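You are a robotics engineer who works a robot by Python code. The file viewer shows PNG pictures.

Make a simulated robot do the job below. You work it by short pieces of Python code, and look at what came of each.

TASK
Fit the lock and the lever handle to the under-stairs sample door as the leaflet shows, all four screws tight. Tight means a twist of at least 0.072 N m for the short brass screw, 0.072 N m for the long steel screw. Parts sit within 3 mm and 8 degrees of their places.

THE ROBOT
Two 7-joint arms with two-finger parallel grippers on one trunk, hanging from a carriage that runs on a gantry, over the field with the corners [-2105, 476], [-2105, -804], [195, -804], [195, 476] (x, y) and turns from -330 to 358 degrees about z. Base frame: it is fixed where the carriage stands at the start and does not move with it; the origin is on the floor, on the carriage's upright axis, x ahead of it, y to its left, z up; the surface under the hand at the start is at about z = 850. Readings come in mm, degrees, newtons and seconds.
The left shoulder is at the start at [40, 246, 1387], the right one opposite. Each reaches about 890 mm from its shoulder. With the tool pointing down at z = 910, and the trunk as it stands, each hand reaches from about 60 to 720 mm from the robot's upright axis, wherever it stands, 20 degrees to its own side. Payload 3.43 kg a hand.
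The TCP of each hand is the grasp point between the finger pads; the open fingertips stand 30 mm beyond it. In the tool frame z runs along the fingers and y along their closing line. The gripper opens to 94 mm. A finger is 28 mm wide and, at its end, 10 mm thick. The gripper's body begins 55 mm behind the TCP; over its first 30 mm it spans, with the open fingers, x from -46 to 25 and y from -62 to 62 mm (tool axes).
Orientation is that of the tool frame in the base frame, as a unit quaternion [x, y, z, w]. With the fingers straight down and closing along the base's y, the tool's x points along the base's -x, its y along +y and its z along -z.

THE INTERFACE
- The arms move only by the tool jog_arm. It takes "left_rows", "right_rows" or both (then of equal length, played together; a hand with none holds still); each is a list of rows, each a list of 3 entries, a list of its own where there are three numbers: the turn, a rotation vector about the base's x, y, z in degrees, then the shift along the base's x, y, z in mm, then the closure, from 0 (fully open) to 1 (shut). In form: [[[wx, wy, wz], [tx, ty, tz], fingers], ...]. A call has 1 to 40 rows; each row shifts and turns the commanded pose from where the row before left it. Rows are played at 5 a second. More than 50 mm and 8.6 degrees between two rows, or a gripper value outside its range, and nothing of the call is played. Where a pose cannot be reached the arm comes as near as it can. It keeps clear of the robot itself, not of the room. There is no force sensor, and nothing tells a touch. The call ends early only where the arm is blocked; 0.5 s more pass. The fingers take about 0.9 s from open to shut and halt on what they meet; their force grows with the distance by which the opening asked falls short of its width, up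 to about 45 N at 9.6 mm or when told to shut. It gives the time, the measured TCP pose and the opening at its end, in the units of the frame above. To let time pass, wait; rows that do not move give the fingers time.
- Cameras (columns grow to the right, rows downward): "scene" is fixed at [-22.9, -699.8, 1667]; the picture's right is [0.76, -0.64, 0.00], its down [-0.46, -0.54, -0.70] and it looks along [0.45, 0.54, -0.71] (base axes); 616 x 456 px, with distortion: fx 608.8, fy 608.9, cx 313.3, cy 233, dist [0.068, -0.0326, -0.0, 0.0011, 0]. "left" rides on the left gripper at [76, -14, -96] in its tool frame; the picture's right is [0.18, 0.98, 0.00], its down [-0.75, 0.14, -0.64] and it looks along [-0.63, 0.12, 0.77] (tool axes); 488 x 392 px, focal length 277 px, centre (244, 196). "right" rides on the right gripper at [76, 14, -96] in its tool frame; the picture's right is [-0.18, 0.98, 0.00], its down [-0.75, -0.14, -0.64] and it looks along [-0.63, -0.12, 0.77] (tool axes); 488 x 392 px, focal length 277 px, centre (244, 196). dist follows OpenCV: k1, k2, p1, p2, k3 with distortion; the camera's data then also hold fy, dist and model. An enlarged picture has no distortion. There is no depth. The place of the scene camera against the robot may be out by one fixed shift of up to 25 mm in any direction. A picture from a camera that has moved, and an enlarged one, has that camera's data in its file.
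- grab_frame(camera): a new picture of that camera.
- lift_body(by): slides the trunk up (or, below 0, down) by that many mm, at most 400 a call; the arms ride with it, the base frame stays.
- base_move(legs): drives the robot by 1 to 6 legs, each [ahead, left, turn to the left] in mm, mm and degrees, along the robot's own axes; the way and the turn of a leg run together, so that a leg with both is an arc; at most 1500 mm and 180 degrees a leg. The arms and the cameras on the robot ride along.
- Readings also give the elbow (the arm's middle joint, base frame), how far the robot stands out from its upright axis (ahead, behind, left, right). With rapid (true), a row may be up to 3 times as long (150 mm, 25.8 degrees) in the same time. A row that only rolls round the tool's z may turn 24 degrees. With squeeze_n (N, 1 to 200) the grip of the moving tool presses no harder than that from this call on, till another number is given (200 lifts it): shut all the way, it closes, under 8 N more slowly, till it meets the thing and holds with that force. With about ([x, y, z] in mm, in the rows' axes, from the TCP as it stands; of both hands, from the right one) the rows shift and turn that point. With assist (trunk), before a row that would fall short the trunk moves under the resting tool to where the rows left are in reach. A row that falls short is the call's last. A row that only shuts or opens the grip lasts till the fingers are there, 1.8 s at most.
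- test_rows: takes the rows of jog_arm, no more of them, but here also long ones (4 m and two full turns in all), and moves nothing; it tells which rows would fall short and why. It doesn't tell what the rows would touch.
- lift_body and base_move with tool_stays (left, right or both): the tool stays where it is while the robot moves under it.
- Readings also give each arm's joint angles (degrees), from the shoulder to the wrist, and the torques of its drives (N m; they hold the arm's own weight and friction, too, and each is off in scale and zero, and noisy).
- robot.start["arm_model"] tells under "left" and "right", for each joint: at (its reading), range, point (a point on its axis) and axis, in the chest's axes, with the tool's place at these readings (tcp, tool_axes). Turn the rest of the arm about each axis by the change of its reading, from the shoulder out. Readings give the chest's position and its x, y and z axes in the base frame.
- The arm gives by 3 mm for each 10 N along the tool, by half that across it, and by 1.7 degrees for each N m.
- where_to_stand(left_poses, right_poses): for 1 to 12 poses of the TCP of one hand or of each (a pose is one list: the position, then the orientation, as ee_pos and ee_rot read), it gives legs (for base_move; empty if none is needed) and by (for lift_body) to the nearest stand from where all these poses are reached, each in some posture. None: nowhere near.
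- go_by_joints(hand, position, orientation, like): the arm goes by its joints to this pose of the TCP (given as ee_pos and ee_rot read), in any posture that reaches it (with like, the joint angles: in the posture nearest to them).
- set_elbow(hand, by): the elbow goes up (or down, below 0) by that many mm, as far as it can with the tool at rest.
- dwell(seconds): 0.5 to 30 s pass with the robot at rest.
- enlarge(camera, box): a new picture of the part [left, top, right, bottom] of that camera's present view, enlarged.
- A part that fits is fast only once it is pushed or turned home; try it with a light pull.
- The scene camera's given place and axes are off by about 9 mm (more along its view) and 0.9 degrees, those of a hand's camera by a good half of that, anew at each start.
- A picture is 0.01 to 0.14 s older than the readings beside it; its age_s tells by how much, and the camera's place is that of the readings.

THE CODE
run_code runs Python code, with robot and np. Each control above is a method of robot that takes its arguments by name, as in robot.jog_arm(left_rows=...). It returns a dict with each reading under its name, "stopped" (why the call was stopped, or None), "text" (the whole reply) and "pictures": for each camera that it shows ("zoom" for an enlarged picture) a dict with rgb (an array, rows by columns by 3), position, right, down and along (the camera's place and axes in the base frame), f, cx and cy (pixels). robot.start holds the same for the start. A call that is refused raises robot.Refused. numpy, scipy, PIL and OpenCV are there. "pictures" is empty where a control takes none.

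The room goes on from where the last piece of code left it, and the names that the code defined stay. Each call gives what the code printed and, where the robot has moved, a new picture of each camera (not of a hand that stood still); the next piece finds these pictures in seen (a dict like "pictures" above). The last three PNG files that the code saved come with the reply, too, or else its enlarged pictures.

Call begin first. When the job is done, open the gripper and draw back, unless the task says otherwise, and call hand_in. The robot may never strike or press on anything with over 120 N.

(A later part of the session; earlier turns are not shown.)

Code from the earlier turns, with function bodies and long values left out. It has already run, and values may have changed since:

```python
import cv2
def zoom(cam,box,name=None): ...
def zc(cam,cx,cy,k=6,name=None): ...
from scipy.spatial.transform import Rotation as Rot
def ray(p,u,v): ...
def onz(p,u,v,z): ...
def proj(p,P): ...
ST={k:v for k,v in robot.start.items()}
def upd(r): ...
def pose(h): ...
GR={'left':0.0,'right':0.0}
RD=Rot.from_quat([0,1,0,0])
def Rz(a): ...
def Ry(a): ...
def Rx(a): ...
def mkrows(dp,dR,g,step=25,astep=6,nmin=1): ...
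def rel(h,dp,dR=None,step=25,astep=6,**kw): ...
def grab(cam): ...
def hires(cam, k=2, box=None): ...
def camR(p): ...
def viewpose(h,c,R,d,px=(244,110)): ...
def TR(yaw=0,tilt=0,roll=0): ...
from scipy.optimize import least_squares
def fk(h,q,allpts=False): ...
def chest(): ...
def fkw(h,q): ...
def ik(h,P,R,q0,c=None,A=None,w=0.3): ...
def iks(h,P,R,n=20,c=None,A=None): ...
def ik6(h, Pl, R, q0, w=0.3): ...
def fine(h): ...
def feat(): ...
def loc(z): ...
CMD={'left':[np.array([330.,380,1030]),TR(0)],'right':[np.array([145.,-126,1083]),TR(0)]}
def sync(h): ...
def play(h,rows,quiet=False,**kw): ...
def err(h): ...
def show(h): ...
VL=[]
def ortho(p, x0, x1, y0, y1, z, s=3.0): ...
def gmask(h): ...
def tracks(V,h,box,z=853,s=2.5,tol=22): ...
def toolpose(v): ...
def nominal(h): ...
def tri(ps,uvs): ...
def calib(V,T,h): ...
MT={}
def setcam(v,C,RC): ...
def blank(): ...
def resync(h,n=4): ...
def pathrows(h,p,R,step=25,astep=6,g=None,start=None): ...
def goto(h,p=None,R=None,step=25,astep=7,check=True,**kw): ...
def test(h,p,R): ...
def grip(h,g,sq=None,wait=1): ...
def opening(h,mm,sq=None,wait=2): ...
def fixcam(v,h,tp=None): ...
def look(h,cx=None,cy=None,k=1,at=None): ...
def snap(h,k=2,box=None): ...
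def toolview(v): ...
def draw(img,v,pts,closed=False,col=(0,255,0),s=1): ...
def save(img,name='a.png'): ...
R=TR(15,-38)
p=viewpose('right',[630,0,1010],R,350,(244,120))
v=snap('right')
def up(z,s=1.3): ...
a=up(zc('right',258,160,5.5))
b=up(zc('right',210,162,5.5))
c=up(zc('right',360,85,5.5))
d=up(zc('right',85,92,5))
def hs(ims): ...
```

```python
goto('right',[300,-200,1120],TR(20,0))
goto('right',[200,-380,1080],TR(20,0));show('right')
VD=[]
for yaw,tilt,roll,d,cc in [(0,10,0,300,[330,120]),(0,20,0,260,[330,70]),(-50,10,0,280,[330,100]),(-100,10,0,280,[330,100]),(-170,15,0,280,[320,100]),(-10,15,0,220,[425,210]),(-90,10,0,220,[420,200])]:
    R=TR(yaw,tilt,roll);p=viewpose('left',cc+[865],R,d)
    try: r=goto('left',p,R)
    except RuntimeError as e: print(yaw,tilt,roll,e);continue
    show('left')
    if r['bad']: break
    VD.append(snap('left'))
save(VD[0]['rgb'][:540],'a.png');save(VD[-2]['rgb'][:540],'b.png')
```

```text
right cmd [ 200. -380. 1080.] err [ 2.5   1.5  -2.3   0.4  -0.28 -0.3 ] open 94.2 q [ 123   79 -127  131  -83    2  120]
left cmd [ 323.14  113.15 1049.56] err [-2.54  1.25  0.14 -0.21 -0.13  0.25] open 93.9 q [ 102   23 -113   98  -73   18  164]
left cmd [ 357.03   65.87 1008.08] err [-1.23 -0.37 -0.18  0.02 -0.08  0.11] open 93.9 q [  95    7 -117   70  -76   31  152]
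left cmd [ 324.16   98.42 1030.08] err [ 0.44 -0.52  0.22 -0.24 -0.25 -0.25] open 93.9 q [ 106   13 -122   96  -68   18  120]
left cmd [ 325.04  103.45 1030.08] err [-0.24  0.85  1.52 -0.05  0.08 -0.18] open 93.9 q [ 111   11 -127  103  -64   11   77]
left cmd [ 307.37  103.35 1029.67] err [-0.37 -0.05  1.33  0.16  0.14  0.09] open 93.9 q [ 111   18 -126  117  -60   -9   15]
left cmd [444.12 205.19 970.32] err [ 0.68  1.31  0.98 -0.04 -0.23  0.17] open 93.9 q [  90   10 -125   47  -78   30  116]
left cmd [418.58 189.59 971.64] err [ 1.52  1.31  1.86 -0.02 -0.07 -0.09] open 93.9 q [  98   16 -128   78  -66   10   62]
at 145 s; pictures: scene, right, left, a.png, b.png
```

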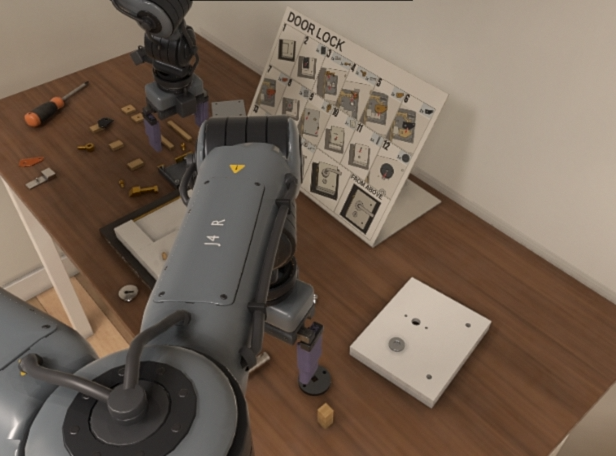

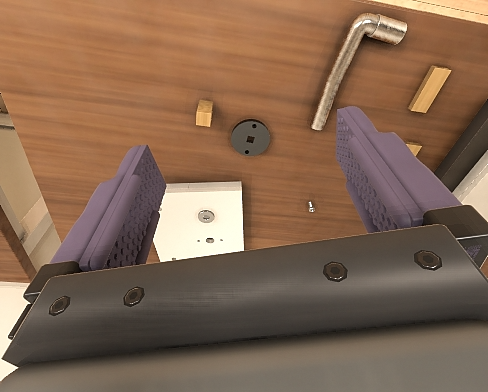

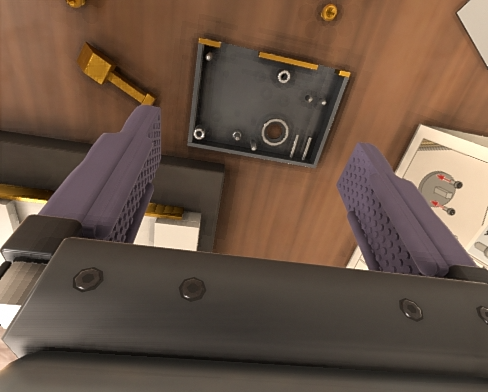

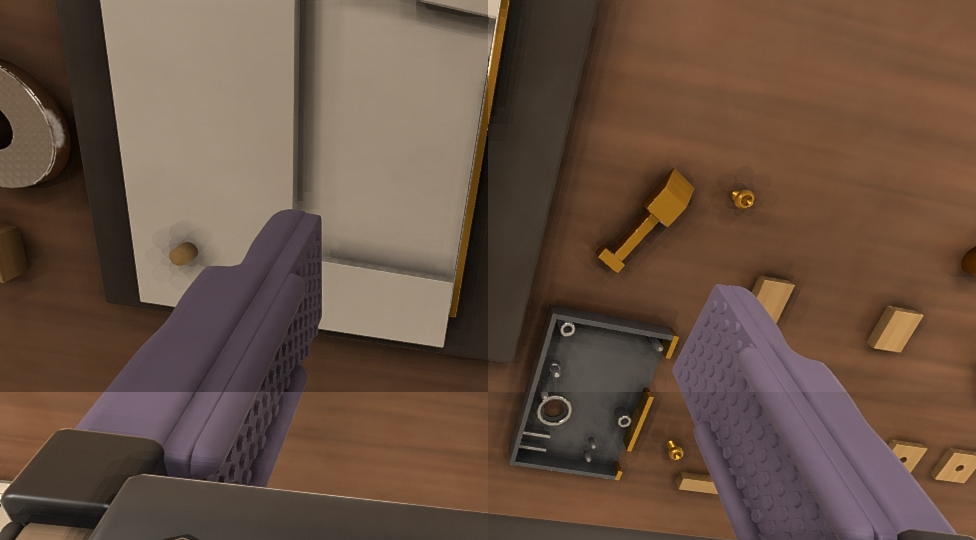

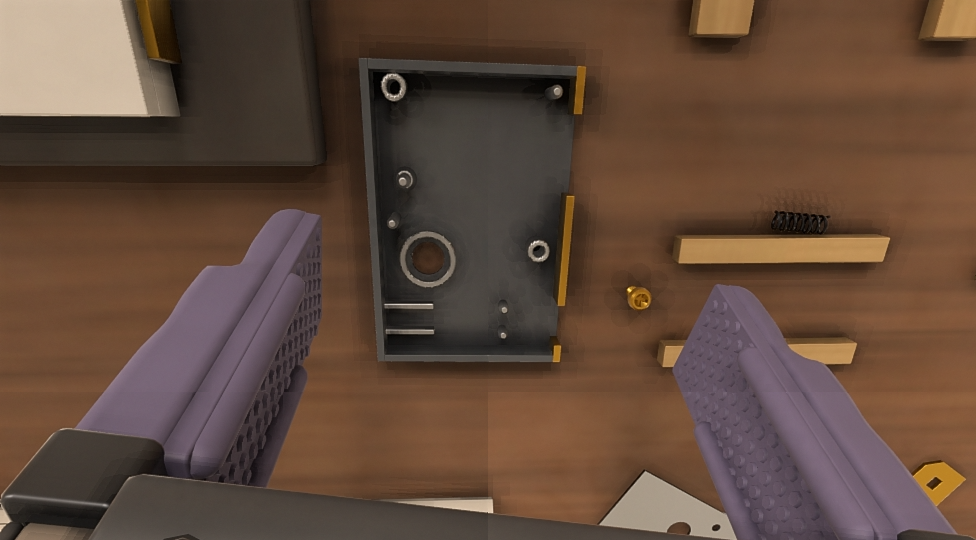

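```python
VA=VL+VD
TA=tracks(VA,'left',(200,640,-50,660),z=857,tol=16);print(len(TA),np.bincount([i for t in TA for i,_ in t]))
mt,XA,CA,RCA=calib(VA,TA,'left');print(mt[0]);MT['left']=mt
for v,C,RC in zip(VA,CA,RCA): setcam(v,C,RC);v['cam']='left'
def patch(v,P,r=4,s=5):
    o,u,w=ortho(v,P[0]-r,P[0]+r,P[1]-r,P[1]+r,P[2],s);return o,u,w
def meas(V,v0,u,w,z0=845,z1=900,r=3.5,verbose=False,usemask=True):
    zs=np.arange(z0,z1,.25);sc=[]
    for z in zs:
        P=onz(v0,u,w,z);a=patch(v0,P,r)[0].astype(float).mean(2);a=(a-a.mean())/(a.std()+2);ss=[]
        for v in V:
            if v is v0: continue
            b,uu,ww=patch(v,P,r);H,W=v['rgb'].shape[:2]
            if uu.min()<0 or ww.min()<0 or uu.max()>W-1 or ww.max()>H-1: continue
            if usemask and W==976 and GM[v['cam']][ww.astype(int),uu.astype(int)].min()==0: continue
            b=b.astype(float).mean(2);b=(b-b.mean())/(b.std()+2);ss.append(max(0,(a*b).mean())**2)
        sc.append(np.sum(ss))
    k=int(np.argmax(sc));return np.append(onz(v0,u,w,zs[k]),sc[k])
GM={h:gmask(h) for h in ['left','right']}
v0=VD[-2]
for n,(u,w) in {'boss1':(393,87),'pinA':(556,92),'pivot':(403,181),'pinB':(391,223),'ring':(428,259),'boss2':(538,251),'g1':(504,310),'g2':(503,335),'rib1':(432,306),'rib2':(433,331),'c1':(360,59),'c2':(585,67),'c3':(378,361),'c4':(560,361),'f1':(582,113),'f2':(574,197),'f3':(565,305),'f4':(561,346),'screw':(640,298),'rail':(680,238),'spring':(800,222)}.items():
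    print(n,meas(VA,v0,u,w,846,875,r=12 if n=='ring' else 5 if 'boss' in n else 3))
```

```text
303 [100  95  63 133  74  98  59  69  60  46 133  65  41  46  28  24  46  44]
mount corr [-5.61 -7.79  3.41 -0.71 -0.08 -0.01] sd [0.31 0.25 0.93 0.05 0.06 0.07] median err 0.2543976218998636
[[ 0.44 -0.07 -0.67  0.05  0.01  0.01]
 [ 0.05 -0.37  0.57 -0.1   0.06  0.04]
 [ 0.46 -0.17 -0.16 -0.02 -0.08  0.05]
 [ 0.01  0.23 -0.54  0.1   0.03  0.  ]
 [-0.23 -0.05 -0.75  0.05  0.03 -0.03]
 [-0.34 -0.02  0.24 -0.13  0.09 -0.16]
 [-0.48 -0.08 -0.26  0.01  0.12  0.07]
 [ 0.19  0.24  0.14  0.03 -0.03 -0.08]
 [-0.58 -0.53  0.19 -0.06  0.08 -0.03]
 [ 0.12  0.26  0.34  0.06 -0.1   0.04]
 [-0.21 -0.05  0.71 -0.06 -0.05  0.1 ]
 [-0.3   0.3  -0.24  0.02  0.1   0.07]
 [-0.73  0.1  -0.36  0.01  0.15 -0.03]
 [ 0.04 -0.23 -0.15 -0.04 -0.05 -0.12]
 [ 0.36 -0.05  0.02 -0.   -0.06  0.04]
 [-0.25  0.01  0.35  0.01  0.05  0.06]
 [ 0.19  0.01  0.33  0.03 -0.06 -0.02]
 [ 1.24  0.47  0.24  0.1  -0.21 -0.05]]
[ 70.09 -21.3  -92.56]
boss1 [385.79 172.03 863.5    5.37]
pinA [387.16 226.92 868.     4.52]
pivot [415.6  173.53 863.5    3.25]
pinB [429.59 168.67 868.     4.22]
ring [445.67 180.85 854.5    3.15]
boss2 [441.02 223.74 863.5    4.29]
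g1 [465.38 211.21 860.5    3.11]
g2 [476.18 210.96 860.5    3.29]
rib1 [464.43 181.78 856.75   4.04]
rib2 [475.27 181.76 856.75   3.39]
c1 [377.75 161.79 863.75   4.06]
c2 [379.43 237.1  863.75   3.98]
c3 [485.45 158.91 864.     1.4 ]
c4 [487.25 235.14 863.25   4.27]
f1 [393.35 237.15 863.75   4.19]
f2 [421.23 236.32 863.75   4.16]
f3 [462.61 235.61 863.75   4.78]
f4 [480.27 235.06 863.75   4.46]
screw [460.17 266.15 863.5    1.59]
rail [437.59 281.48 857.25   5.27]
spring [431.62 329.21 857.5    0.41]
at 145 s; pictures: none, as the robot has not moved
```

```python
def gridview(v,x0,x1,y0,y1,z,s=6,g=10,gain=1.0,marks=None):
    o=ortho(v,x0,x1,y0,y1,z,s)[0];o=np.clip(255*(o/255.)**(1/gain),0,255).astype(np.uint8).copy()
    for x in np.arange(np.ceil(x0/g)*g,x1,g):
        r=int(round((x-x0)*s-.5));cv2.line(o,(0,r),(6,r),(0,255,255),1);cv2.putText(o,'%d'%x,(8,r+4),0,.35,(0,255,255),1,cv2.LINE_AA)
        for y in np.arange(np.ceil(y0/g)*g,y1,g):
            c=int(round((y-y0)*s-.5));o[max(r-1,0):r+2,c:c+1]=(0,255,255);o[r:r+1,max(c-1,0):c+2]=(0,255,255)
    for y in np.arange(np.ceil(y0/g)*g,y1,g):
        c=int(round((y-y0)*s-.5));cv2.line(o,(c,0),(c,6),(0,255,255),1);cv2.putText(o,'%d'%y,(c-10,17),0,.35,(0,255,255),1,cv2.LINE_AA)
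    return o
v0=VD[0]
for n,(u,w) in {'door c':(444,346),'door c2':(141,301),'pocket c':(452,281),'strip end':(455,316),'dowel':(178,255),'base c':(105,302),'pocket c0':(494,17),'latch head':(690,192),'latch tail':(601,256),'screw':(745,199)}.items():
    print(n,meas(VA,v0,u,w,846,905,r=4))
save(VD[3]['rgb'][:540],'a.png');save(VD[4]['rgb'][:540],'b.png')
```

```text
door c [394.3  102.95 891.5    4.11]
door c2 [394.61 -45.64 891.5    1.68]
pocket c [359.01 101.76 891.25   2.7 ]
strip end [376.7  106.   891.75   3.24]
dowel [364.04 -21.22 902.5    1.02]
base c [409.51 -76.33 868.25   0.68]
pocket c0 [249.95 101.78 890.5    1.42]
latch head [302.6  217.29 856.5    0.64]
latch tail [342.8  180.62 857.75   2.11]
screw [300.05 243.85 863.25   1.  ]
at 145 s; pictures: a.png, b.png
```

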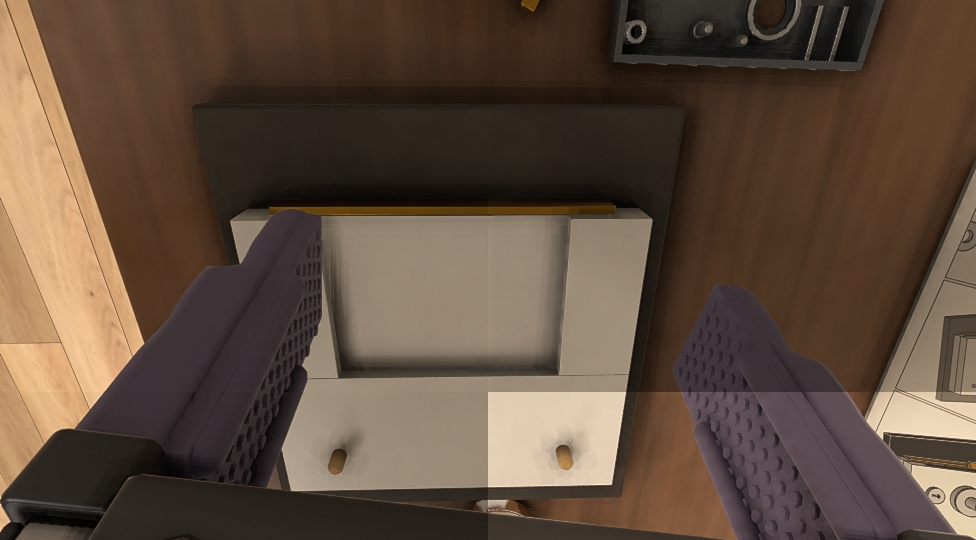

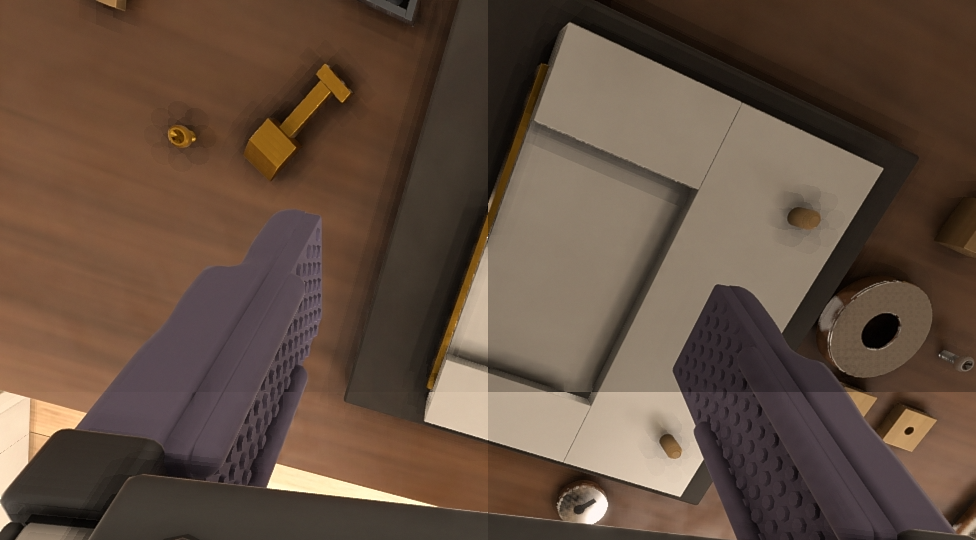

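```python
a=gridview(VD[3],205,405,-55,120,891.5,4);b=gridview(VD[4],205,405,-55,120,891.5,4)
save(hs([a,b]),'a.png')
v3=VD[3];v4=VD[4]
print(tri([v3,v4],[(559,374),(697,189)]),tri([v3,v4],[(340,378),(591,401)]),tri([v3,v4],[(555,369),(681,201)]),tri([v3,v4],[(343,370),(577,389)]))
print(tri([v3,v4],[(615,213),(541,65)]),tri([v3,v4],[(566,464),(813,219)]),tri([v3,v4],[(335,467),(675,452)]))
```

```text
[359.46  27.53 892.84] [251.13  26.55 890.61] [352.75  41.51 915.05] [258.48  40.24 905.05]
[376.84 107.84 899.38] [365.56 -22.54 901.1 ] [243.92 -20.92 902.22]
at 145 s; pictures: a.png
```

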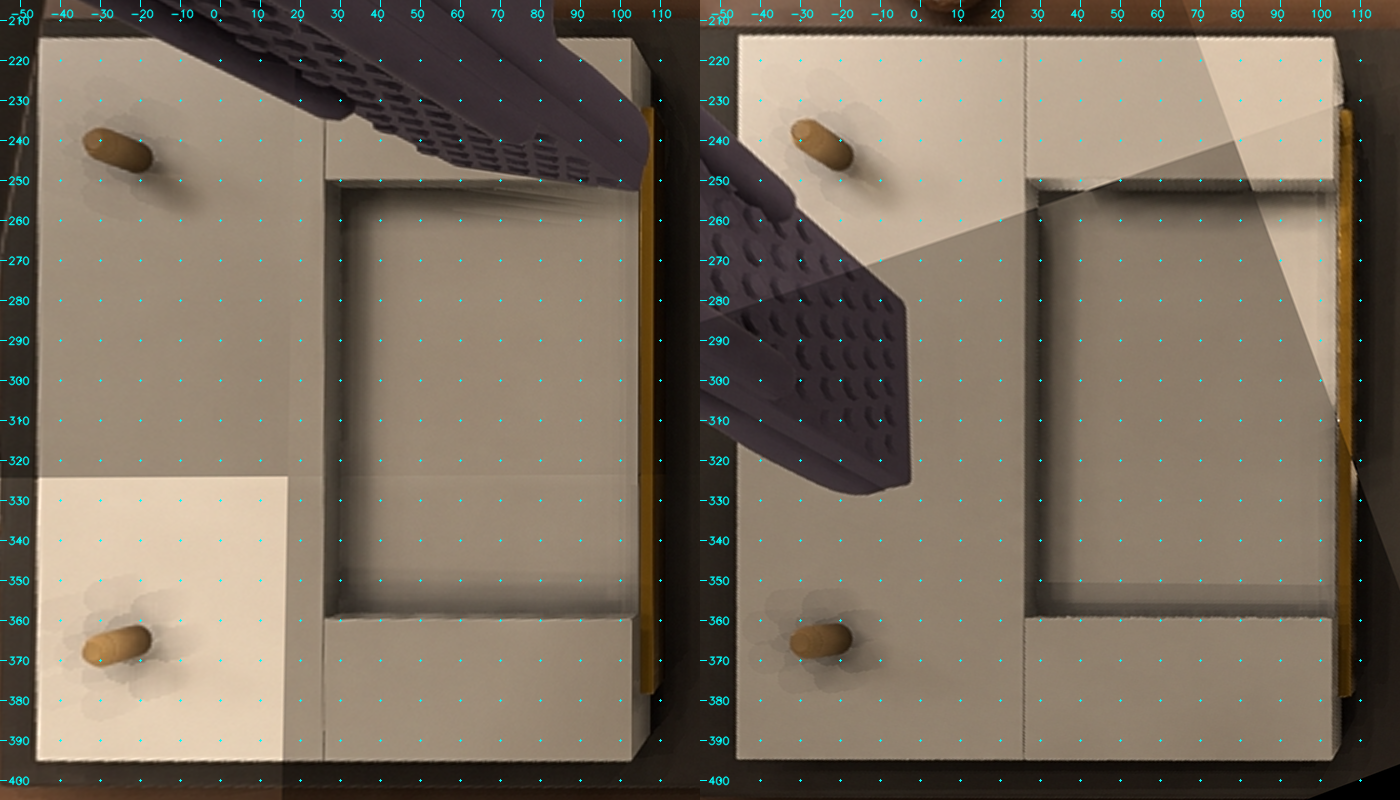

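```python
goto('left',[330,280,1000],TR(0));opening('left',30)
goto('left',[235,290,920],TR(0));v=look('left');save(v['rgb'])
goto('left',[235,290,886],step=10)
for z in [884,883,882,881,880,879,878,877]:
    goto('left',[235,290,z]);e=err('left');print(z,e,np.round(ST['left_joint torques'],1))
    if e[2]>2.5: break
goto('left',[235,290,920]);show('left')
```

```text
884 [ 3.3   1.5   1.1  -0.23  0.    0.11] [11.6  0.5  6.1  2.7  0.3 -0.  -0. ]
883 [ 3.3   1.7   0.4  -0.23  0.    0.11] [11.3  0.2  5.7  2.7  0.2 -0.1 -0.1]
882 [ 2.5   1.8   0.2  -0.23  0.    0.11] [11.5  0.5  5.6  2.6  0.2 -0.1 -0. ]
881 [ 3.2   2.8   0.9  -0.23  0.    0.11] [12.1  1.1  5.3  2.6  0.1  0.1  0.1]
880 [ 3.    2.2   1.1  -0.23  0.    0.11] [11.6  0.4  5.4  2.2  0.2 -0.  -0. ]
879 [ 1.4   1.6   2.7  -0.23  0.    0.11] [11.4  0.9  5.6  2.6  0.1 -0.1  0.1]
left cmd [235. 290. 920.] err [ 3.6   3.3   1.5  -0.23  0.    0.11] open 29.6 q [  85   57 -116  116  -63  -15  146]
at 157 s; pictures: scene, left, a.png
```

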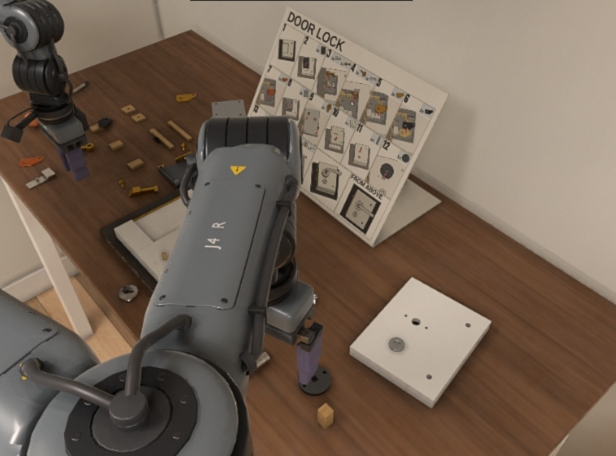

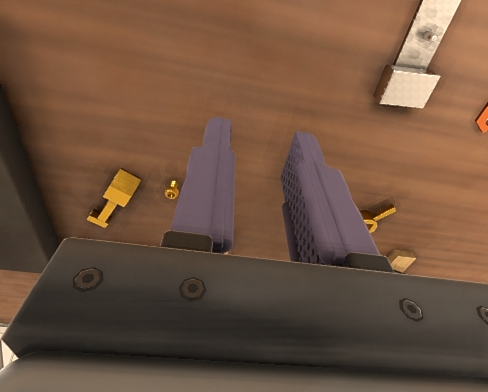

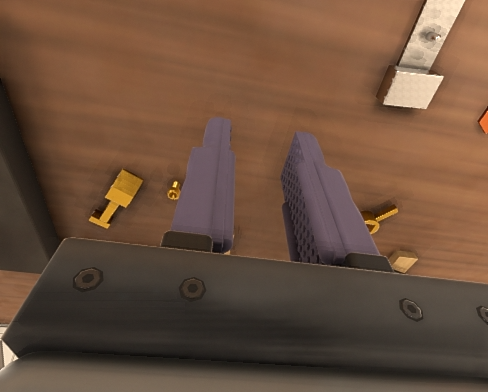

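```python
def buildmap(V,T,X):
    M=[]
    for t,x in zip(T,X):
        e=[np.linalg.norm(proj(V[i],x)-u) for i,u in t]
        if np.median(e)>0.7 or not 845<x[2]<910: continue
        if any(np.linalg.norm(x-m['X'])<2.5 for m in M): continue
        ts=[]
        for (i,u),ee in zip(t,e):
            if ee<1: ts.append((V[i]['position'].copy(),patch(V[i],x,5,4)[0].astype(np.float32).mean(2)))
        if ts: M.append({'X':x,'t':ts})
    return M
MAP=buildmap(VA,TA,XA);print(len(MAP))
def subpix(m):
    _,s,_,(x,y)=cv2.minMaxLoc(m)
    if x in (0,m.shape[1]-1) or y in (0,m.shape[0]-1): return None,0
    dx=(m[y,x-1]-m[y,x+1])/2/(m[y,x-1]-2*m[y,x]+m[y,x+1]-1e-9);dy=(m[y-1,x]-m[y+1,x])/2/(m[y-1,x]-2*m[y,x]+m[y+1,x]-1e-9)
    return np.array([x+dx,y+dy]),s
def localize(v,M=None,sp=2.0,sr=0.15,apply=False):
    M=MAP if M is None else M
    H,W=v['rgb'].shape[:2];Xs=[];Us=[]
    for m in M:
        x=m['X'];q=proj(v,x)
        if (x-v['position'])@v['along']<20 or not(5<q[0]<W-5 and 5<q[1]<H-5): continue
        d=lambda c:(x-c)/np.linalg.norm(x-c)
        tp=max(m['t'],key=lambda t:d(t[0])@d(v['position']))[1]
        b=patch(v,x,11,4)[0].astype(np.float32).mean(2)
        l,s=subpix(cv2.matchTemplate(b,tp,cv2.TM_CCOEFF_NORMED))
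        if s>0.85: Xs.append(x);Us.append(proj(v,x+[l[1]/4-6,l[0]/4-6,0]))
    Xs=np.array(Xs);Us=np.array(Us)
    if len(Xs)<4: print('few matches',len(Xs));return None
    p,R=v['tool'];t,Rc=MT[v['cam']];w=dict(v)
    def res(x):
        R2=Rot.from_rotvec(x[3:],degrees=True)*R;setcam(w,p+x[:3]+R2.apply(t),(R2*Rc).as_matrix())
        e=np.array([proj(w,X) for X in Xs])-Us;dist=np.linalg.norm(Xs-w['position'],axis=1)
        return np.concatenate([(e*dist[:,None]/v['f']/0.25).ravel(),x[:3]/sp,x[3:]/sr])
    s=least_squares(res,np.zeros(6),loss='soft_l1');s=least_squares(res,s.x,loss='cauchy')
    e=np.linalg.norm(s.fun[:-6].reshape(-1,2),axis=1)*.25
    tp=(p+s.x[:3],Rot.from_rotvec(s.x[3:],degrees=True)*R)
    if apply: fixcam(v,v['cam'],tp)
    return tp,len(Xs),int((e<0.5).sum())
def locrep(h):
    v=snap(h);r=localize(v)
    if r: print('cmd',CMD[h][0],'vis-cmd',r[0][0]-CMD[h][0],(r[0][1]*CMD[h][1].inv()).as_rotvec(degrees=True),'read-cmd',err(h),r[1:])
for P in [[270,300,960],[330,330,960],[400,330,940],[400,250,940],[300,300,920]]:
    goto('left',P);locrep('left')
blank()
```

```text
163
cmd [270. 300. 960.] vis-cmd [3.25 1.37 1.41] [-0.28  0.13  0.03] read-cmd [ 2.9   0.9   1.4  -0.23  0.    0.11] (60, 37)
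cmd [330. 330. 960.] vis-cmd [ 3.23 -0.98  1.29] [-0.29  0.18  0.03] read-cmd [ 4.   -1.    2.   -0.23  0.11  0.11] (91, 68)
cmd [400. 330. 940.] vis-cmd [ 2.48 -1.74  1.4 ] [-0.25  0.23  0.04] read-cmd [ 2.   -2.4   2.3  -0.11  0.11 -0.  ] (87, 69)
cmd [400. 250. 940.] vis-cmd [2.7  0.1  0.27] [-0.18  0.1   0.04] read-cmd [ 3.6   1.2   0.5  -0.11  0.    0.11] (66, 46)
cmd [300. 300. 920.] vis-cmd [1.9  1.65 0.65] [-0.19 -0.03  0.09] read-cmd [ 2.9   1.    0.6  -0.23 -0.11  0.11] (32, 24)
at 163 s; pictures: scene, left, z.png
```

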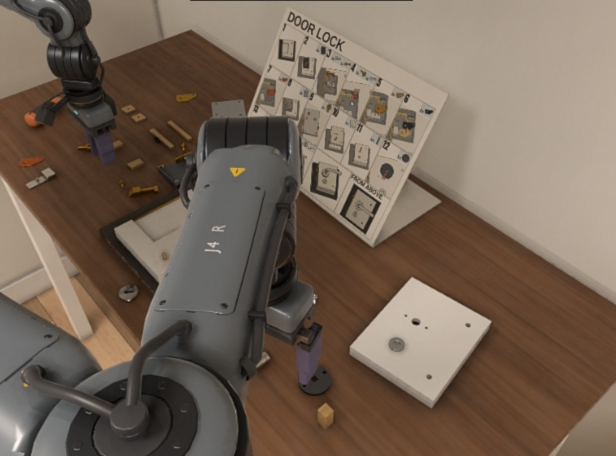

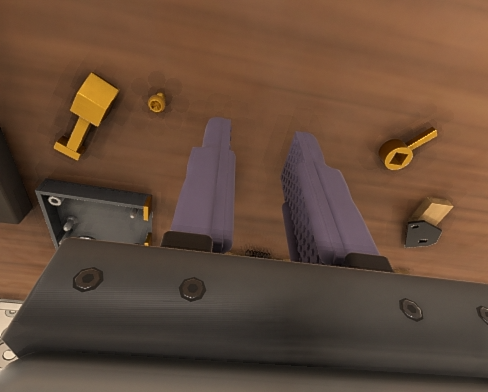

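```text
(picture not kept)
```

```python
VAR={'left':4.0,'right':4.0}
LASTR={'left':None,'right':None}
def fuse(h,dist):
    VAR[h]+=0.2**2+min(0.03*dist,1.4)**2
    rd=np.array(ST[h+'_ee_pos'])
    if LASTR[h] is not None and np.linalg.norm(rd-LASTR[h])<0.25 and dist<1.0: return
    LASTR[h]=rd
    K=VAR[h]/(VAR[h]+0.6**2);VAR[h]*=1-K;e=err(h)
    CMD[h][0]=CMD[h][0]+K*e[:3];CMD[h][1]=Rot.from_rotvec(K*0.7*e[3:],degrees=True)*CMD[h][1]
def play(h,rows,free=True,**kw):
    r=None
    for i in range(0,len(rows),40):
        rr=rows[i:i+40]
        r=upd(robot.jog_arm(**{h+'_rows':rr},**kw));dist=0
        for w,t,g in rr:
            CMD[h][0]=CMD[h][0]+np.array(t);CMD[h][1]=Rot.from_rotvec(w,degrees=True)*CMD[h][1];dist+=np.linalg.norm(t)+2*np.linalg.norm(w)
        GR[h]=rr[-1][2]
        short='short' in r['text']
        if r['stopped'] or short:
            print('STOPPED',h,r['stopped'],[l for l in r['text'].split('\n') if 'short' in l]);print(' cmd',CMD[h][0],'read',ST[h+'_ee_pos']);sync(h);VAR[h]=4;r['bad']=True
            raise RuntimeError('stopped')
        r['err']=err(h)
        if free:
            if np.linalg.norm(r['err'][:3])>5: print('large error',h,r['err'])
            fuse(h,dist)
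    r['bad']=False
    return r
def toolpose(v): return v['cmd']
def go(h,p=None,R=None,n=2,tol=0.35,**kw):
    # goto with a correction step
    if p is None: p=CMD[h][0].copy()
    if R is None: R=CMD[h][1]
    r=goto(h,p,R,**kw)
    for i in range(n):
        if np.linalg.norm(CMD[h][0]-p)<tol and (CMD[h][1]*R.inv()).magnitude()<0.003: break
        r=goto(h,p,R)
    return r
opening('left',90)
go('left',[437,198,950],TR(-1.25));show('left');locrep('left')
v=snap('left');localize(v,apply=True)
save(gridview(v,370,500,140,280,863.75,6))
```

```text
left cmd [436.66 198.34 950.3 ] err [-0.56  0.56  0.5  -0.08  0.08  0.16] open 89.5 q [  85   25 -108   70  -69    3  135]
cmd [436.66 198.34 950.3 ] vis-cmd [ 0.77 -0.9  -0.37] [-0.1   0.13  0.12] read-cmd [-0.56  0.56  0.5  -0.08  0.08  0.16] (56, 39)
at 167 s; pictures: scene, left, a.png
```

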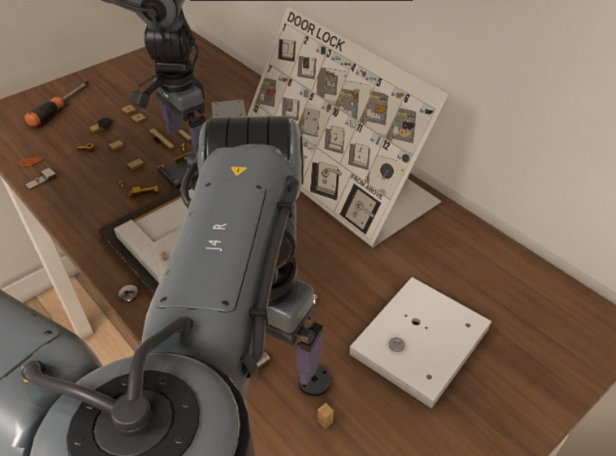

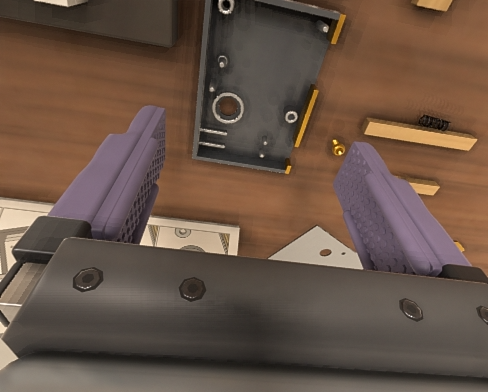

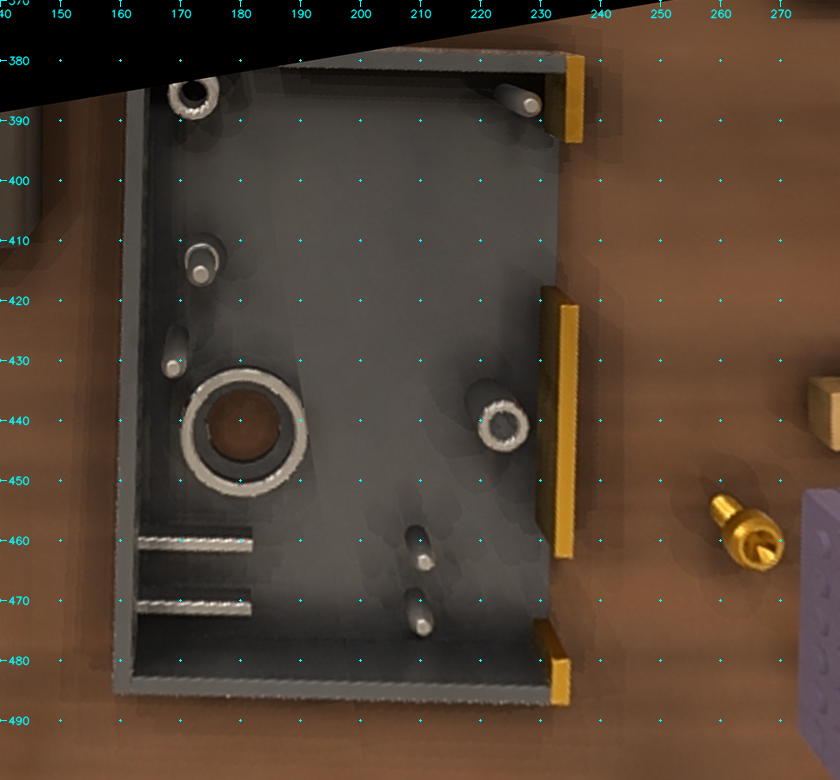

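```python
from scipy.ndimage import map_coordinates, gaussian_filter
def seg(a,b,z=None,ds=1.0,trim=0.7):
    a=np.array(list(a)+([z] if z is not None else []),float);b=np.array(list(b)+([z] if z is not None else []),float)
    L=np.linalg.norm(b-a);t=(b-a)/L;n=max(2,int((L-2*trim)/ds)+1)
    s=np.linspace(trim,L-trim,n);return np.hstack([a+s[:,None]*t,np.tile(t,(n,1))])
def poly(pts,z,closed=True,ds=1.0):
    n=len(pts);return np.vstack([seg(pts[i],pts[(i+1)%n],z,ds,0.5) for i in range(n if closed else n-1)])
def circ(c,r,z,ds=0.7,a0=0,a1=360):
    a=np.radians(np.linspace(a0,a1,max(10,int(np.radians(a1-a0)*r/ds)),endpoint=False))
    return np.stack([c[0]+r*np.cos(a),c[1]+r*np.sin(a),z+0*a,-np.sin(a),np.cos(a),0*a],1)
def projn(v,P):
    q=P-v['position'];z=q@v['along'];return np.stack([v['cx']+v['f']*(q@v['right'])/z,v['cy']+v['f']*(q@v['down'])/z],1),z
def fingermask(v):
    if 'mask' in v: return v['mask']
    H,W=v['rgb'].shape[:2];m=np.full((H,W),255,np.uint8)
    if v.get('cam') in MT:
        tv=toolview(v);o=v.get('open',94.2)/2
        boxes=[((-46,27),(-70,70),(-85,-53))]
        for s in (-1,1):
            boxes+=[((-14.5,14.5),(s*(o-.4),s*(o+11.5)),(10,30.3)),((-16.5,16.5),(s*(o-.4),s*(o+19)),(-60,14)),((-18,18),(s*(o-.4),s*(o+24)),(-60,-25))]
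        for bx in boxes:
            P=np.array([[x,y,z] for x in bx[0] for y in bx[1] for z in bx[2]],float);uv,z=projn(tv,P)
            cv2.fillConvexPoly(m,cv2.convexHull(np.round(np.clip(uv,-2e4,2e4)).astype(np.int32)),0)
    v['mask']=m;return m
def xf(T,M):
    return T[1].apply(M[:,:3])+T[0],T[1].apply(M[:,3:6])
def efit(views,M,T0,dof='xyc',rads=(2.5,1.5,0.8,0.5),thr=4,prior=None,quiet=False,occl=None):
    if isinstance(views,dict): views=[views]
    T=(np.array(T0[0],float),T0[1]);idx=['xyzabc'.index(c) for c in dof]
    ims=[]
    for v in views:
        if 'blur' not in v: v['blur']=cv2.GaussianBlur(np.sqrt(v['rgb'].astype(np.float32)*255),(0,0),0.9)
        ims.append(v['blur'])
    def mv(T,x):
        y=np.zeros(6);y[idx]=x;c=T[1].apply(M[:,:3].mean(0))
        dR=Rot.from_rotvec(y[3:],degrees=True);return (T[0]+y[:3]+c-dR.apply(c),dR*T[1])
    tot=np.zeros(len(idx))
    for rad in rads:
        obs=[];P,Tn=xf(T,M)
        for v,im in zip(views,ims):
            H,W=im.shape[:2];uv,z=projn(v,P);t=projn(v,P+Tn*.1)[0]-uv;t/=np.linalg.norm(t,axis=1)[:,None];n=np.stack([-t[:,1],t[:,0]],1)
            sc=v['f']/z;ok=(z>10)&(uv[:,0]>3)&(uv[:,0]<W-3)&(uv[:,1]>3)&(uv[:,1]<H-3)
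            mk=fingermask(v);ok[ok]&=mk[uv[ok,1].astype(int),uv[ok,0].astype(int)]>0
            if occl is not None: ok&=~occl(v,P)
            ii=np.where(ok)[0]
            if not len(ii): continue
            Rr=max(2.0,rad*np.median(sc[ii]));s=np.arange(-Rr-1,Rr+1.01,.25)
            pr=0
            for tt in (-1,0,1):
                Q=uv[ii,None]+s[None,:,None]*n[ii,None]+tt*t[ii,None]-.5
                pr=pr+np.stack([map_coordinates(im[...,c],[Q[...,1],Q[...,0]],order=1,mode='nearest') for c in range(3)],-1)/3
            g=np.linalg.norm(pr[:,4:]-pr[:,:-4],axis=2)/np.sqrt(3);ss=s[2:-2]
            pk=np.zeros_like(g,bool);pk[:,1:-1]=(g[:,1:-1]>=g[:,:-2])&(g[:,1:-1]>=g[:,2:])
            k=np.argmax(pk*np.sqrt(g)*np.exp(-.5*(ss/Rr/.8)**2),1);gm=g[np.arange(len(ii)),k];good=(gm>thr)&pk[np.arange(len(ii)),k]
            obs.append((v,ii[good],uv[ii[good]]+ss[k[good],None]*n[ii[good]],n[ii[good]],sc[ii[good]]))
        if sum(len(o[1]) for o in obs)<6: print('efit: too few edges');return T
        def res(x):
            P=xf(mv(T,x),M)[0]
            r=np.concatenate([((projn(v,P[ii])[0]-q)*n).sum(1)/sc for v,ii,q,n,sc in obs])
            return np.concatenate([r,x*1e-3]) 
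        so=least_squares(res,np.zeros(len(idx)),loss='cauchy',f_scale=max(0.12,rad/4));T=mv(T,so.x)
    r=so.fun[:-len(idx)]
    if not quiet: print('  fit',T[0],'rot',T[1].as_euler('xyz',degrees=True),'n',len(r),'/',len(M)*len(views),'in0.2: %.2f'%np.mean(np.abs(r)<.2))
    return T
def overlay(v,items,s=1,crop=None,gain=1.0,pad=25):
    im=v['rgb']
    if gain!=1: im=(255*(im/255.)**(1/gain)).astype(np.uint8)
    im=cv2.resize(im,None,fx=s,fy=s,interpolation=cv2.INTER_CUBIC) if s!=1 else im.copy()
    cols=[(0,255,0),(255,0,0),(0,160,255),(255,0,255)];al=[]
    for k,(M,T) in enumerate(items):
        uv=projn(v,xf(T,M)[0])[0]*s;al.append(uv)
        for u,w in uv:
            if 0<=u<im.shape[1] and 0<=w<im.shape[0]: im[int(w),int(u)]=cols[k%4]
    if crop is not None:
        uv=al[crop];a=np.maximum(uv.min(0)-pad,0).astype(int);b=(uv.max(0)+pad).astype(int);im=im[a[1]:b[1],a[0]:b[0]]
    return im
# case frame: x=u along the length, y=w toward the forend, z=0 at wall top
CASE=np.vstack([poly([(0,72.5),(0,0),(107.8,0),(107.8,72.5)],0,False),poly([(41.8,72.5),(83.3,72.5),(83.3,75.3),(41.8,75.3)],0),poly([(0,72.5),(14.2,72.5),(14.2,75.3),(0,75.3)],0),poly([(100.8,72.5),(107.8,72.5),(107.8,75.3),(100.8,75.3)],0),circ((7.8,10.4),4.2,0),circ((61.9,63.3),4.2,0)])
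Tc=(np.array([377.75,161.79,863.75]),Rz(-1.25))
for vv in [v,VD[-2],VD[-1]]: T=efit(vv,CASE,Tc,rads=(1,.6,.4))
Tc=efit([v,VD[-2],VD[-1],VL[1]],CASE,Tc,'xyzc',rads=(1,.6,.4))
save(overlay(VD[-2],[(CASE,Tc)],2.5,0,1.3))
```

```text
fit [377.83 162.08 863.75] rot [ 0.    0.   -1.38] n 332 / 461 in0.2: 0.72
  fit [377.55 162.1  863.75] rot [ 0.    0.   -1.32] n 429 / 461 in0.2: 0.48
  fit [377.69 161.92 863.75] rot [ 0.    0.   -1.36] n 461 / 461 in0.2: 0.27
  fit [377.4  161.86 865.01] rot [ 0.    0.   -1.45] n 1518 / 1844 in0.2: 0.56
at 167 s; pictures: a.png
```

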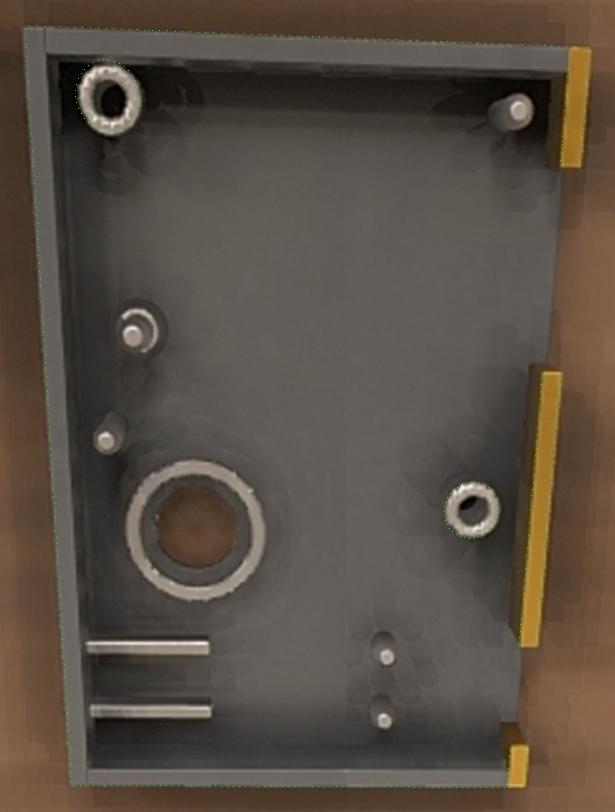

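```python
VC=[v,VD[-2],VD[-1],VL[1],VL[0],VL[3],VL[10],VD[0]]
Tc=(np.array([377.7,161.95,863.75]),Rz(-1.38))
def tolocal(T,P): return T[1].inv().apply(np.array(P)-T[0])
def fitlocal(V,M,T,dof,**kw):
    T2=efit(V,M,T,dof,quiet=True,**kw);return tolocal(T,T2[0])
for n,M in {'boss1':circ((7.8,10.4),4.2,0),'boss2':circ((61.9,63.3),4.2,0),'fmid':poly([(41.8,72.5),(83.3,72.5),(83.3,75.3),(41.8,75.3)],0),'ring':np.vstack([circ((67.5,20.5),10.9,-9.2),circ((67.5,20.5),8.8,-9.2)]),'rib1':poly([(85.4,3),(87,3),(87,22),(85.4,22)],-7),'rib2':poly([(96.2,3),(97.8,3),(97.8,22),(96.2,22)],-7)}.items():
    print(n,fitlocal(VC,M,Tc,'xyz',rads=(1,.6,.4)))
for n,M,d in [('u0',seg((0,0),(0,72),0),'x'),('u0in',seg((2.8,3),(2.8,72),0),'x'),('u1',seg((107.8,0),(107.8,72),0),'x'),('u1in',seg((105,3),(105,72),0),'x'),('w0',seg((0,0),(107,0),0),'y'),('w0in',seg((3,2.8),(104,2.8),0),'y'),('w1',seg((42,75.3),(83,75.3),0),'y')]:
    print(n,[round(fitlocal([vv],M,Tc,d,rads=(.8,.5))['xy'.index(d)],2) for vv in VC[:3]])
# door frame = base frame; z=0 at the door's top
Td=(np.array([0,0,891.5]),Rot.identity())
for n,M,d in [('x0',seg((214.3,-45),(214.3,103),0),'x'),('x1',seg((395,-45),(395,103),0),'x'),('p0',seg((249.7,27),(249.7,102),0),'x'),('p1',seg((359.4,27),(359.4,102),0),'x'),('y0',seg((215,-45.8),(394,-45.8),0),'y'),('seam',seg((250,26.2),(359,26.2),0),'y'),('y1',np.vstack([seg((215,103),(249,103),0),seg((360,103),(394,103),0)]),'y')]:
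    print(n,[round(fitlocal([vv],M,Td,d,rads=(1,.5))['xy'.index(d)],2) for vv in VD[:5]])
```

```text
boss1 [-0.03  0.01 -0.05]
boss2 [ 0.05  0.28 -0.25]
fmid [-0.43  0.2   0.03]
ring [0.21 0.   0.06]
rib1 [-0.38  0.25  0.62]
rib2 [ 0.16  0.42 -0.12]
u0 [np.float64(-0.15), np.float64(-0.29), np.float64(-0.34)]
u0in [np.float64(0.05), np.float64(-0.12), np.float64(-0.18)]
u1 [np.float64(0.23), np.float64(0.3), np.float64(0.36)]
u1in [np.float64(-0.05), np.float64(0.0), np.float64(0.04)]
w0 [np.float64(-0.62), np.float64(-0.63), np.float64(-0.74)]
w0in [np.float64(-0.44), np.float64(-0.46), np.float64(-0.51)]
w1 [np.float64(0.3), np.float64(0.33), np.float64(0.44)]
efit: too few edges
efit: too few edges
efit: too few edges
x0 [np.float64(0.0), np.float64(0.0), np.float64(0.3), np.float64(0.0), np.float64(-0.28)]
x1 [np.float64(0.4), np.float64(0.39), np.float64(0.31), np.float64(0.36), np.float64(0.09)]
efit: too few edges
p0 [np.float64(0.77), np.float64(0.0), np.float64(0.42), np.float64(0.23), np.float64(0.06)]
p1 [np.float64(0.31), np.float64(0.48), np.float64(0.28), np.float64(0.3), np.float64(-0.1)]
efit: too few edges
y0 [np.float64(-0.17), np.float64(0.72), np.float64(0.36), np.float64(0.0), np.float64(-0.06)]
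seam [np.float64(-0.49), np.float64(0.83), np.float64(0.04), np.float64(-0.2), np.float64(-0.0)]
y1 [np.float64(-0.02), np.float64(0.22), np.float64(0.06), np.float64(-0.08), np.float64(0.07)]
at 167 s; pictures: none, as the robot has not moved
```

```python
C=VD[3]['position'];print('floor z',C[2]+(891.5-C[2])*(26.2-C[1])/(30.0-C[1]));C=VD[4]['position'];print('floor z',C[2]+(891.5-C[2])*(26.2-C[1])/(29.6-C[1]))
CASE=np.vstack([poly([(-.2,72.7),(-.2,-.6),(108.05,-.6),(108.05,72.7)],0,False),poly([(2.75,72.5),(2.75,2.35),(105,2.35),(105,72.5)],0,False),poly([(41.4,72.7),(82.9,72.7),(82.9,75.6),(41.4,75.6)],0),poly([(-.2,72.7),(14.0,72.7),(14.0,75.6),(-.2,75.6)],0),poly([(100.8,72.7),(108.05,72.7),(108.05,75.6),(100.8,75.6)],0),circ((7.8,10.4),4.2,0),circ((61.95,63.55),4.2,0),circ((67.7,20.5),10.9,-9.2),circ((67.7,20.5),8.8,-9.2)])
DOOR=np.vstack([poly([(250,103.05),(214.4,103.05),(214.4,-45.8),(395.3,-45.8),(395.3,103.05),(359.7,103.05)],0,False),poly([(250,103),(250,26.2),(359.7,26.2),(359.7,103)],0,False),seg((215,26.2),(249,26.2),0),seg((360,26.2),(395,26.2),0)])
Tc=efit(VC[:3],CASE,Tc,'xyzc',rads=(1,.6,.4))
def W(T,p): return T[0]+T[1].apply(np.array(p,float))
def mul(A,B): return (A[0]+A[1].apply(B[0]),A[1]*B[1])
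def inv(A): return (-A[1].inv().apply(A[0]),A[1].inv())
def tool(h): return (CMD[h][0].copy(),CMD[h][1])
g=W(Tc,[59,37.5,-5+30]);print(g)
opening('left',86)
go('left',g+[0,0,15],TR(-1.38));v=look('left');save(v['rgb'])
go('left',g,step=8);show('left')
print(grip('left',1,sq=25,wait=3));show('left')
v=snap('left');Tl=efit(v,CASE,Tc,'xyc');HELD=mul(inv(tool('left')),Tl);print(HELD[0])
rel('left',[0,0,30],step=8);show('left')
v=snap('left');Tl=efit(v,CASE,mul(tool('left'),HELD),'xyzabc');print(mul(inv(tool('left')),Tl)[0]);save(overlay(v,[(CASE,Tl)])[:540])
```

```text
floor z 884.3924445913221
floor z 883.2979772520295
  fit [377.65 161.93 863.87] rot [ 0.    0.   -1.39] n 2526 / 2643 in0.2: 0.83
[437.54 197.99 888.87]
left cmd [437.6  197.68 888.8 ] err [ 0.1  -0.48 -0.1  -0.05  0.05 -0.11] open 85.7 q [  80   22 -112   63  -63    3  132]
75.6
left cmd [437.6  197.68 888.8 ] err [-0.   -0.28 -0.1   0.4  -0.29  0.01] open 75.6 q [  80   22 -112   64  -63    2  133]
  fit [377.3  161.32 863.87] rot [ 0.    0.   -1.37] n 697 / 881 in0.2: 0.75
[ 59.31 -37.89  25.03]
left cmd [437.38 198.66 918.8 ] err [-0.08  0.34 -0.    0.19 -0.14  0.  ] open 75.6 q [  83   24 -110   68  -66    2  134]
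  fit [376.97 162.49 894.57] rot [-0.26  0.13 -1.4 ] n 730 / 881 in0.2: 0.82
[ 59.48 -37.8   24.04]
at 173 s; pictures: scene, left, a.png
```

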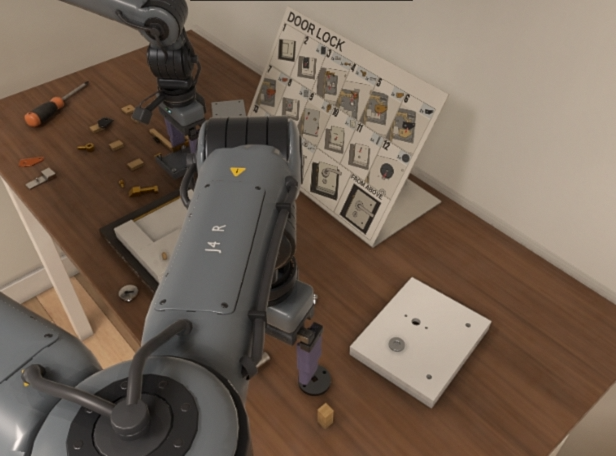

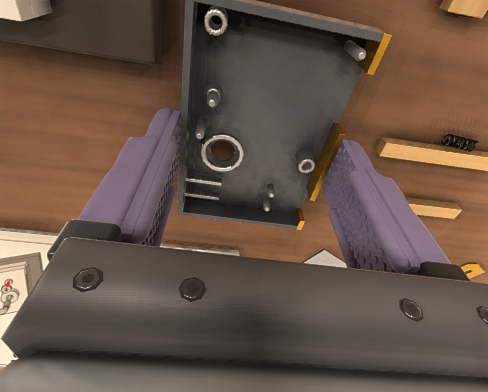

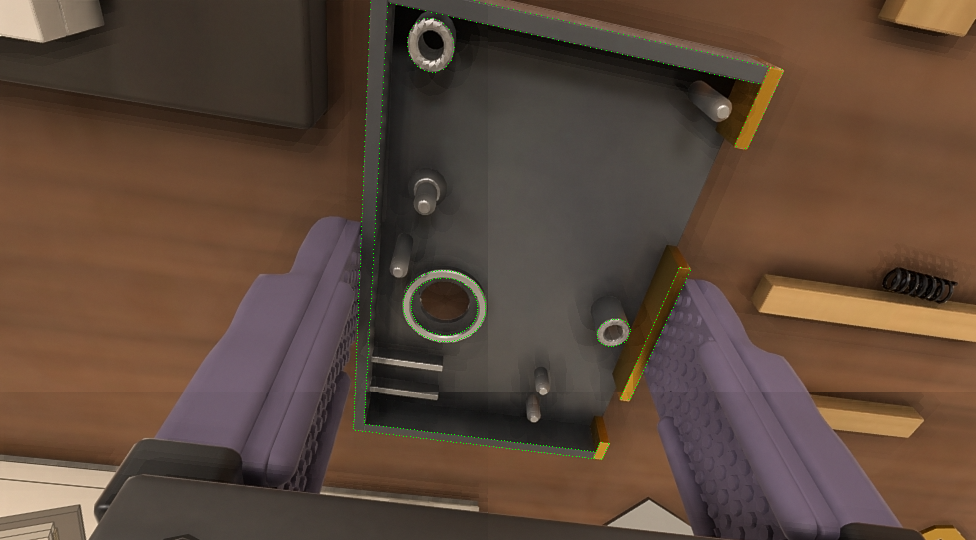

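```python
HELD=mul(inv(tool('left')),Tl)
def toolfor(Tpart,held): return mul(Tpart,inv(held))
Tg=(np.array([250.95,27.5,897.5]),Rot.identity())
p,R=toolfor(Tg,HELD);print(p,(R*RD.inv()).as_rotvec(degrees=True))
goto('left',CMD['left'][0]+[0,0,35]);go('left',p+[0,0,32],R);go('left',p+[0,0,14],R,step=10)
v=snap('left')
Tl=efit(v,CASE,mul(tool('left'),HELD),'xyzabc')
def occl_by(T,rect,z):
    def f(v,P):
        C=tolocal(T,v['position']);Q=T[1].inv().apply(P-T[0]);o=np.zeros(len(P),bool)
        for zz in z:
            s=(zz-C[2])/(Q[:,2]-C[2]);X=C+s[:,None]*(Q-C)
            o|=(X[:,0]>rect[0])&(X[:,0]<rect[1])&(X[:,1]>rect[2])&(X[:,1]<rect[3])
        return o
    return f
Tdv=efit(v,DOOR,Td,'xyzc',occl=occl_by(Tl,(-1.5,109.5,-2,77),[0,-7,-13.5]))
print('case in door frame',mul(Td,mul(inv(Tdv),Tl))[0],mul(inv(Tdv),Tl)[1].as_euler('xyz',degrees=True))
save(overlay(v,[(CASE,Tl),(DOOR,Tdv)])[:540])
```

```text
[310.4   65.03 922.03] [ 0.41 -0.21 -0.09]
  fit [250.74  27.56 911.5 ] rot [ 0.02 -0.04 -0.11] n 688 / 881 in0.2: 0.79
  fit [-43.86   1.59 891.95] rot [0.   0.   0.02] n 82 / 874 in0.2: 1.00
case in door frame [294.61  25.86 911.04] [ 0.02 -0.04 -0.13]
at 179 s; pictures: scene, left, a.png
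```

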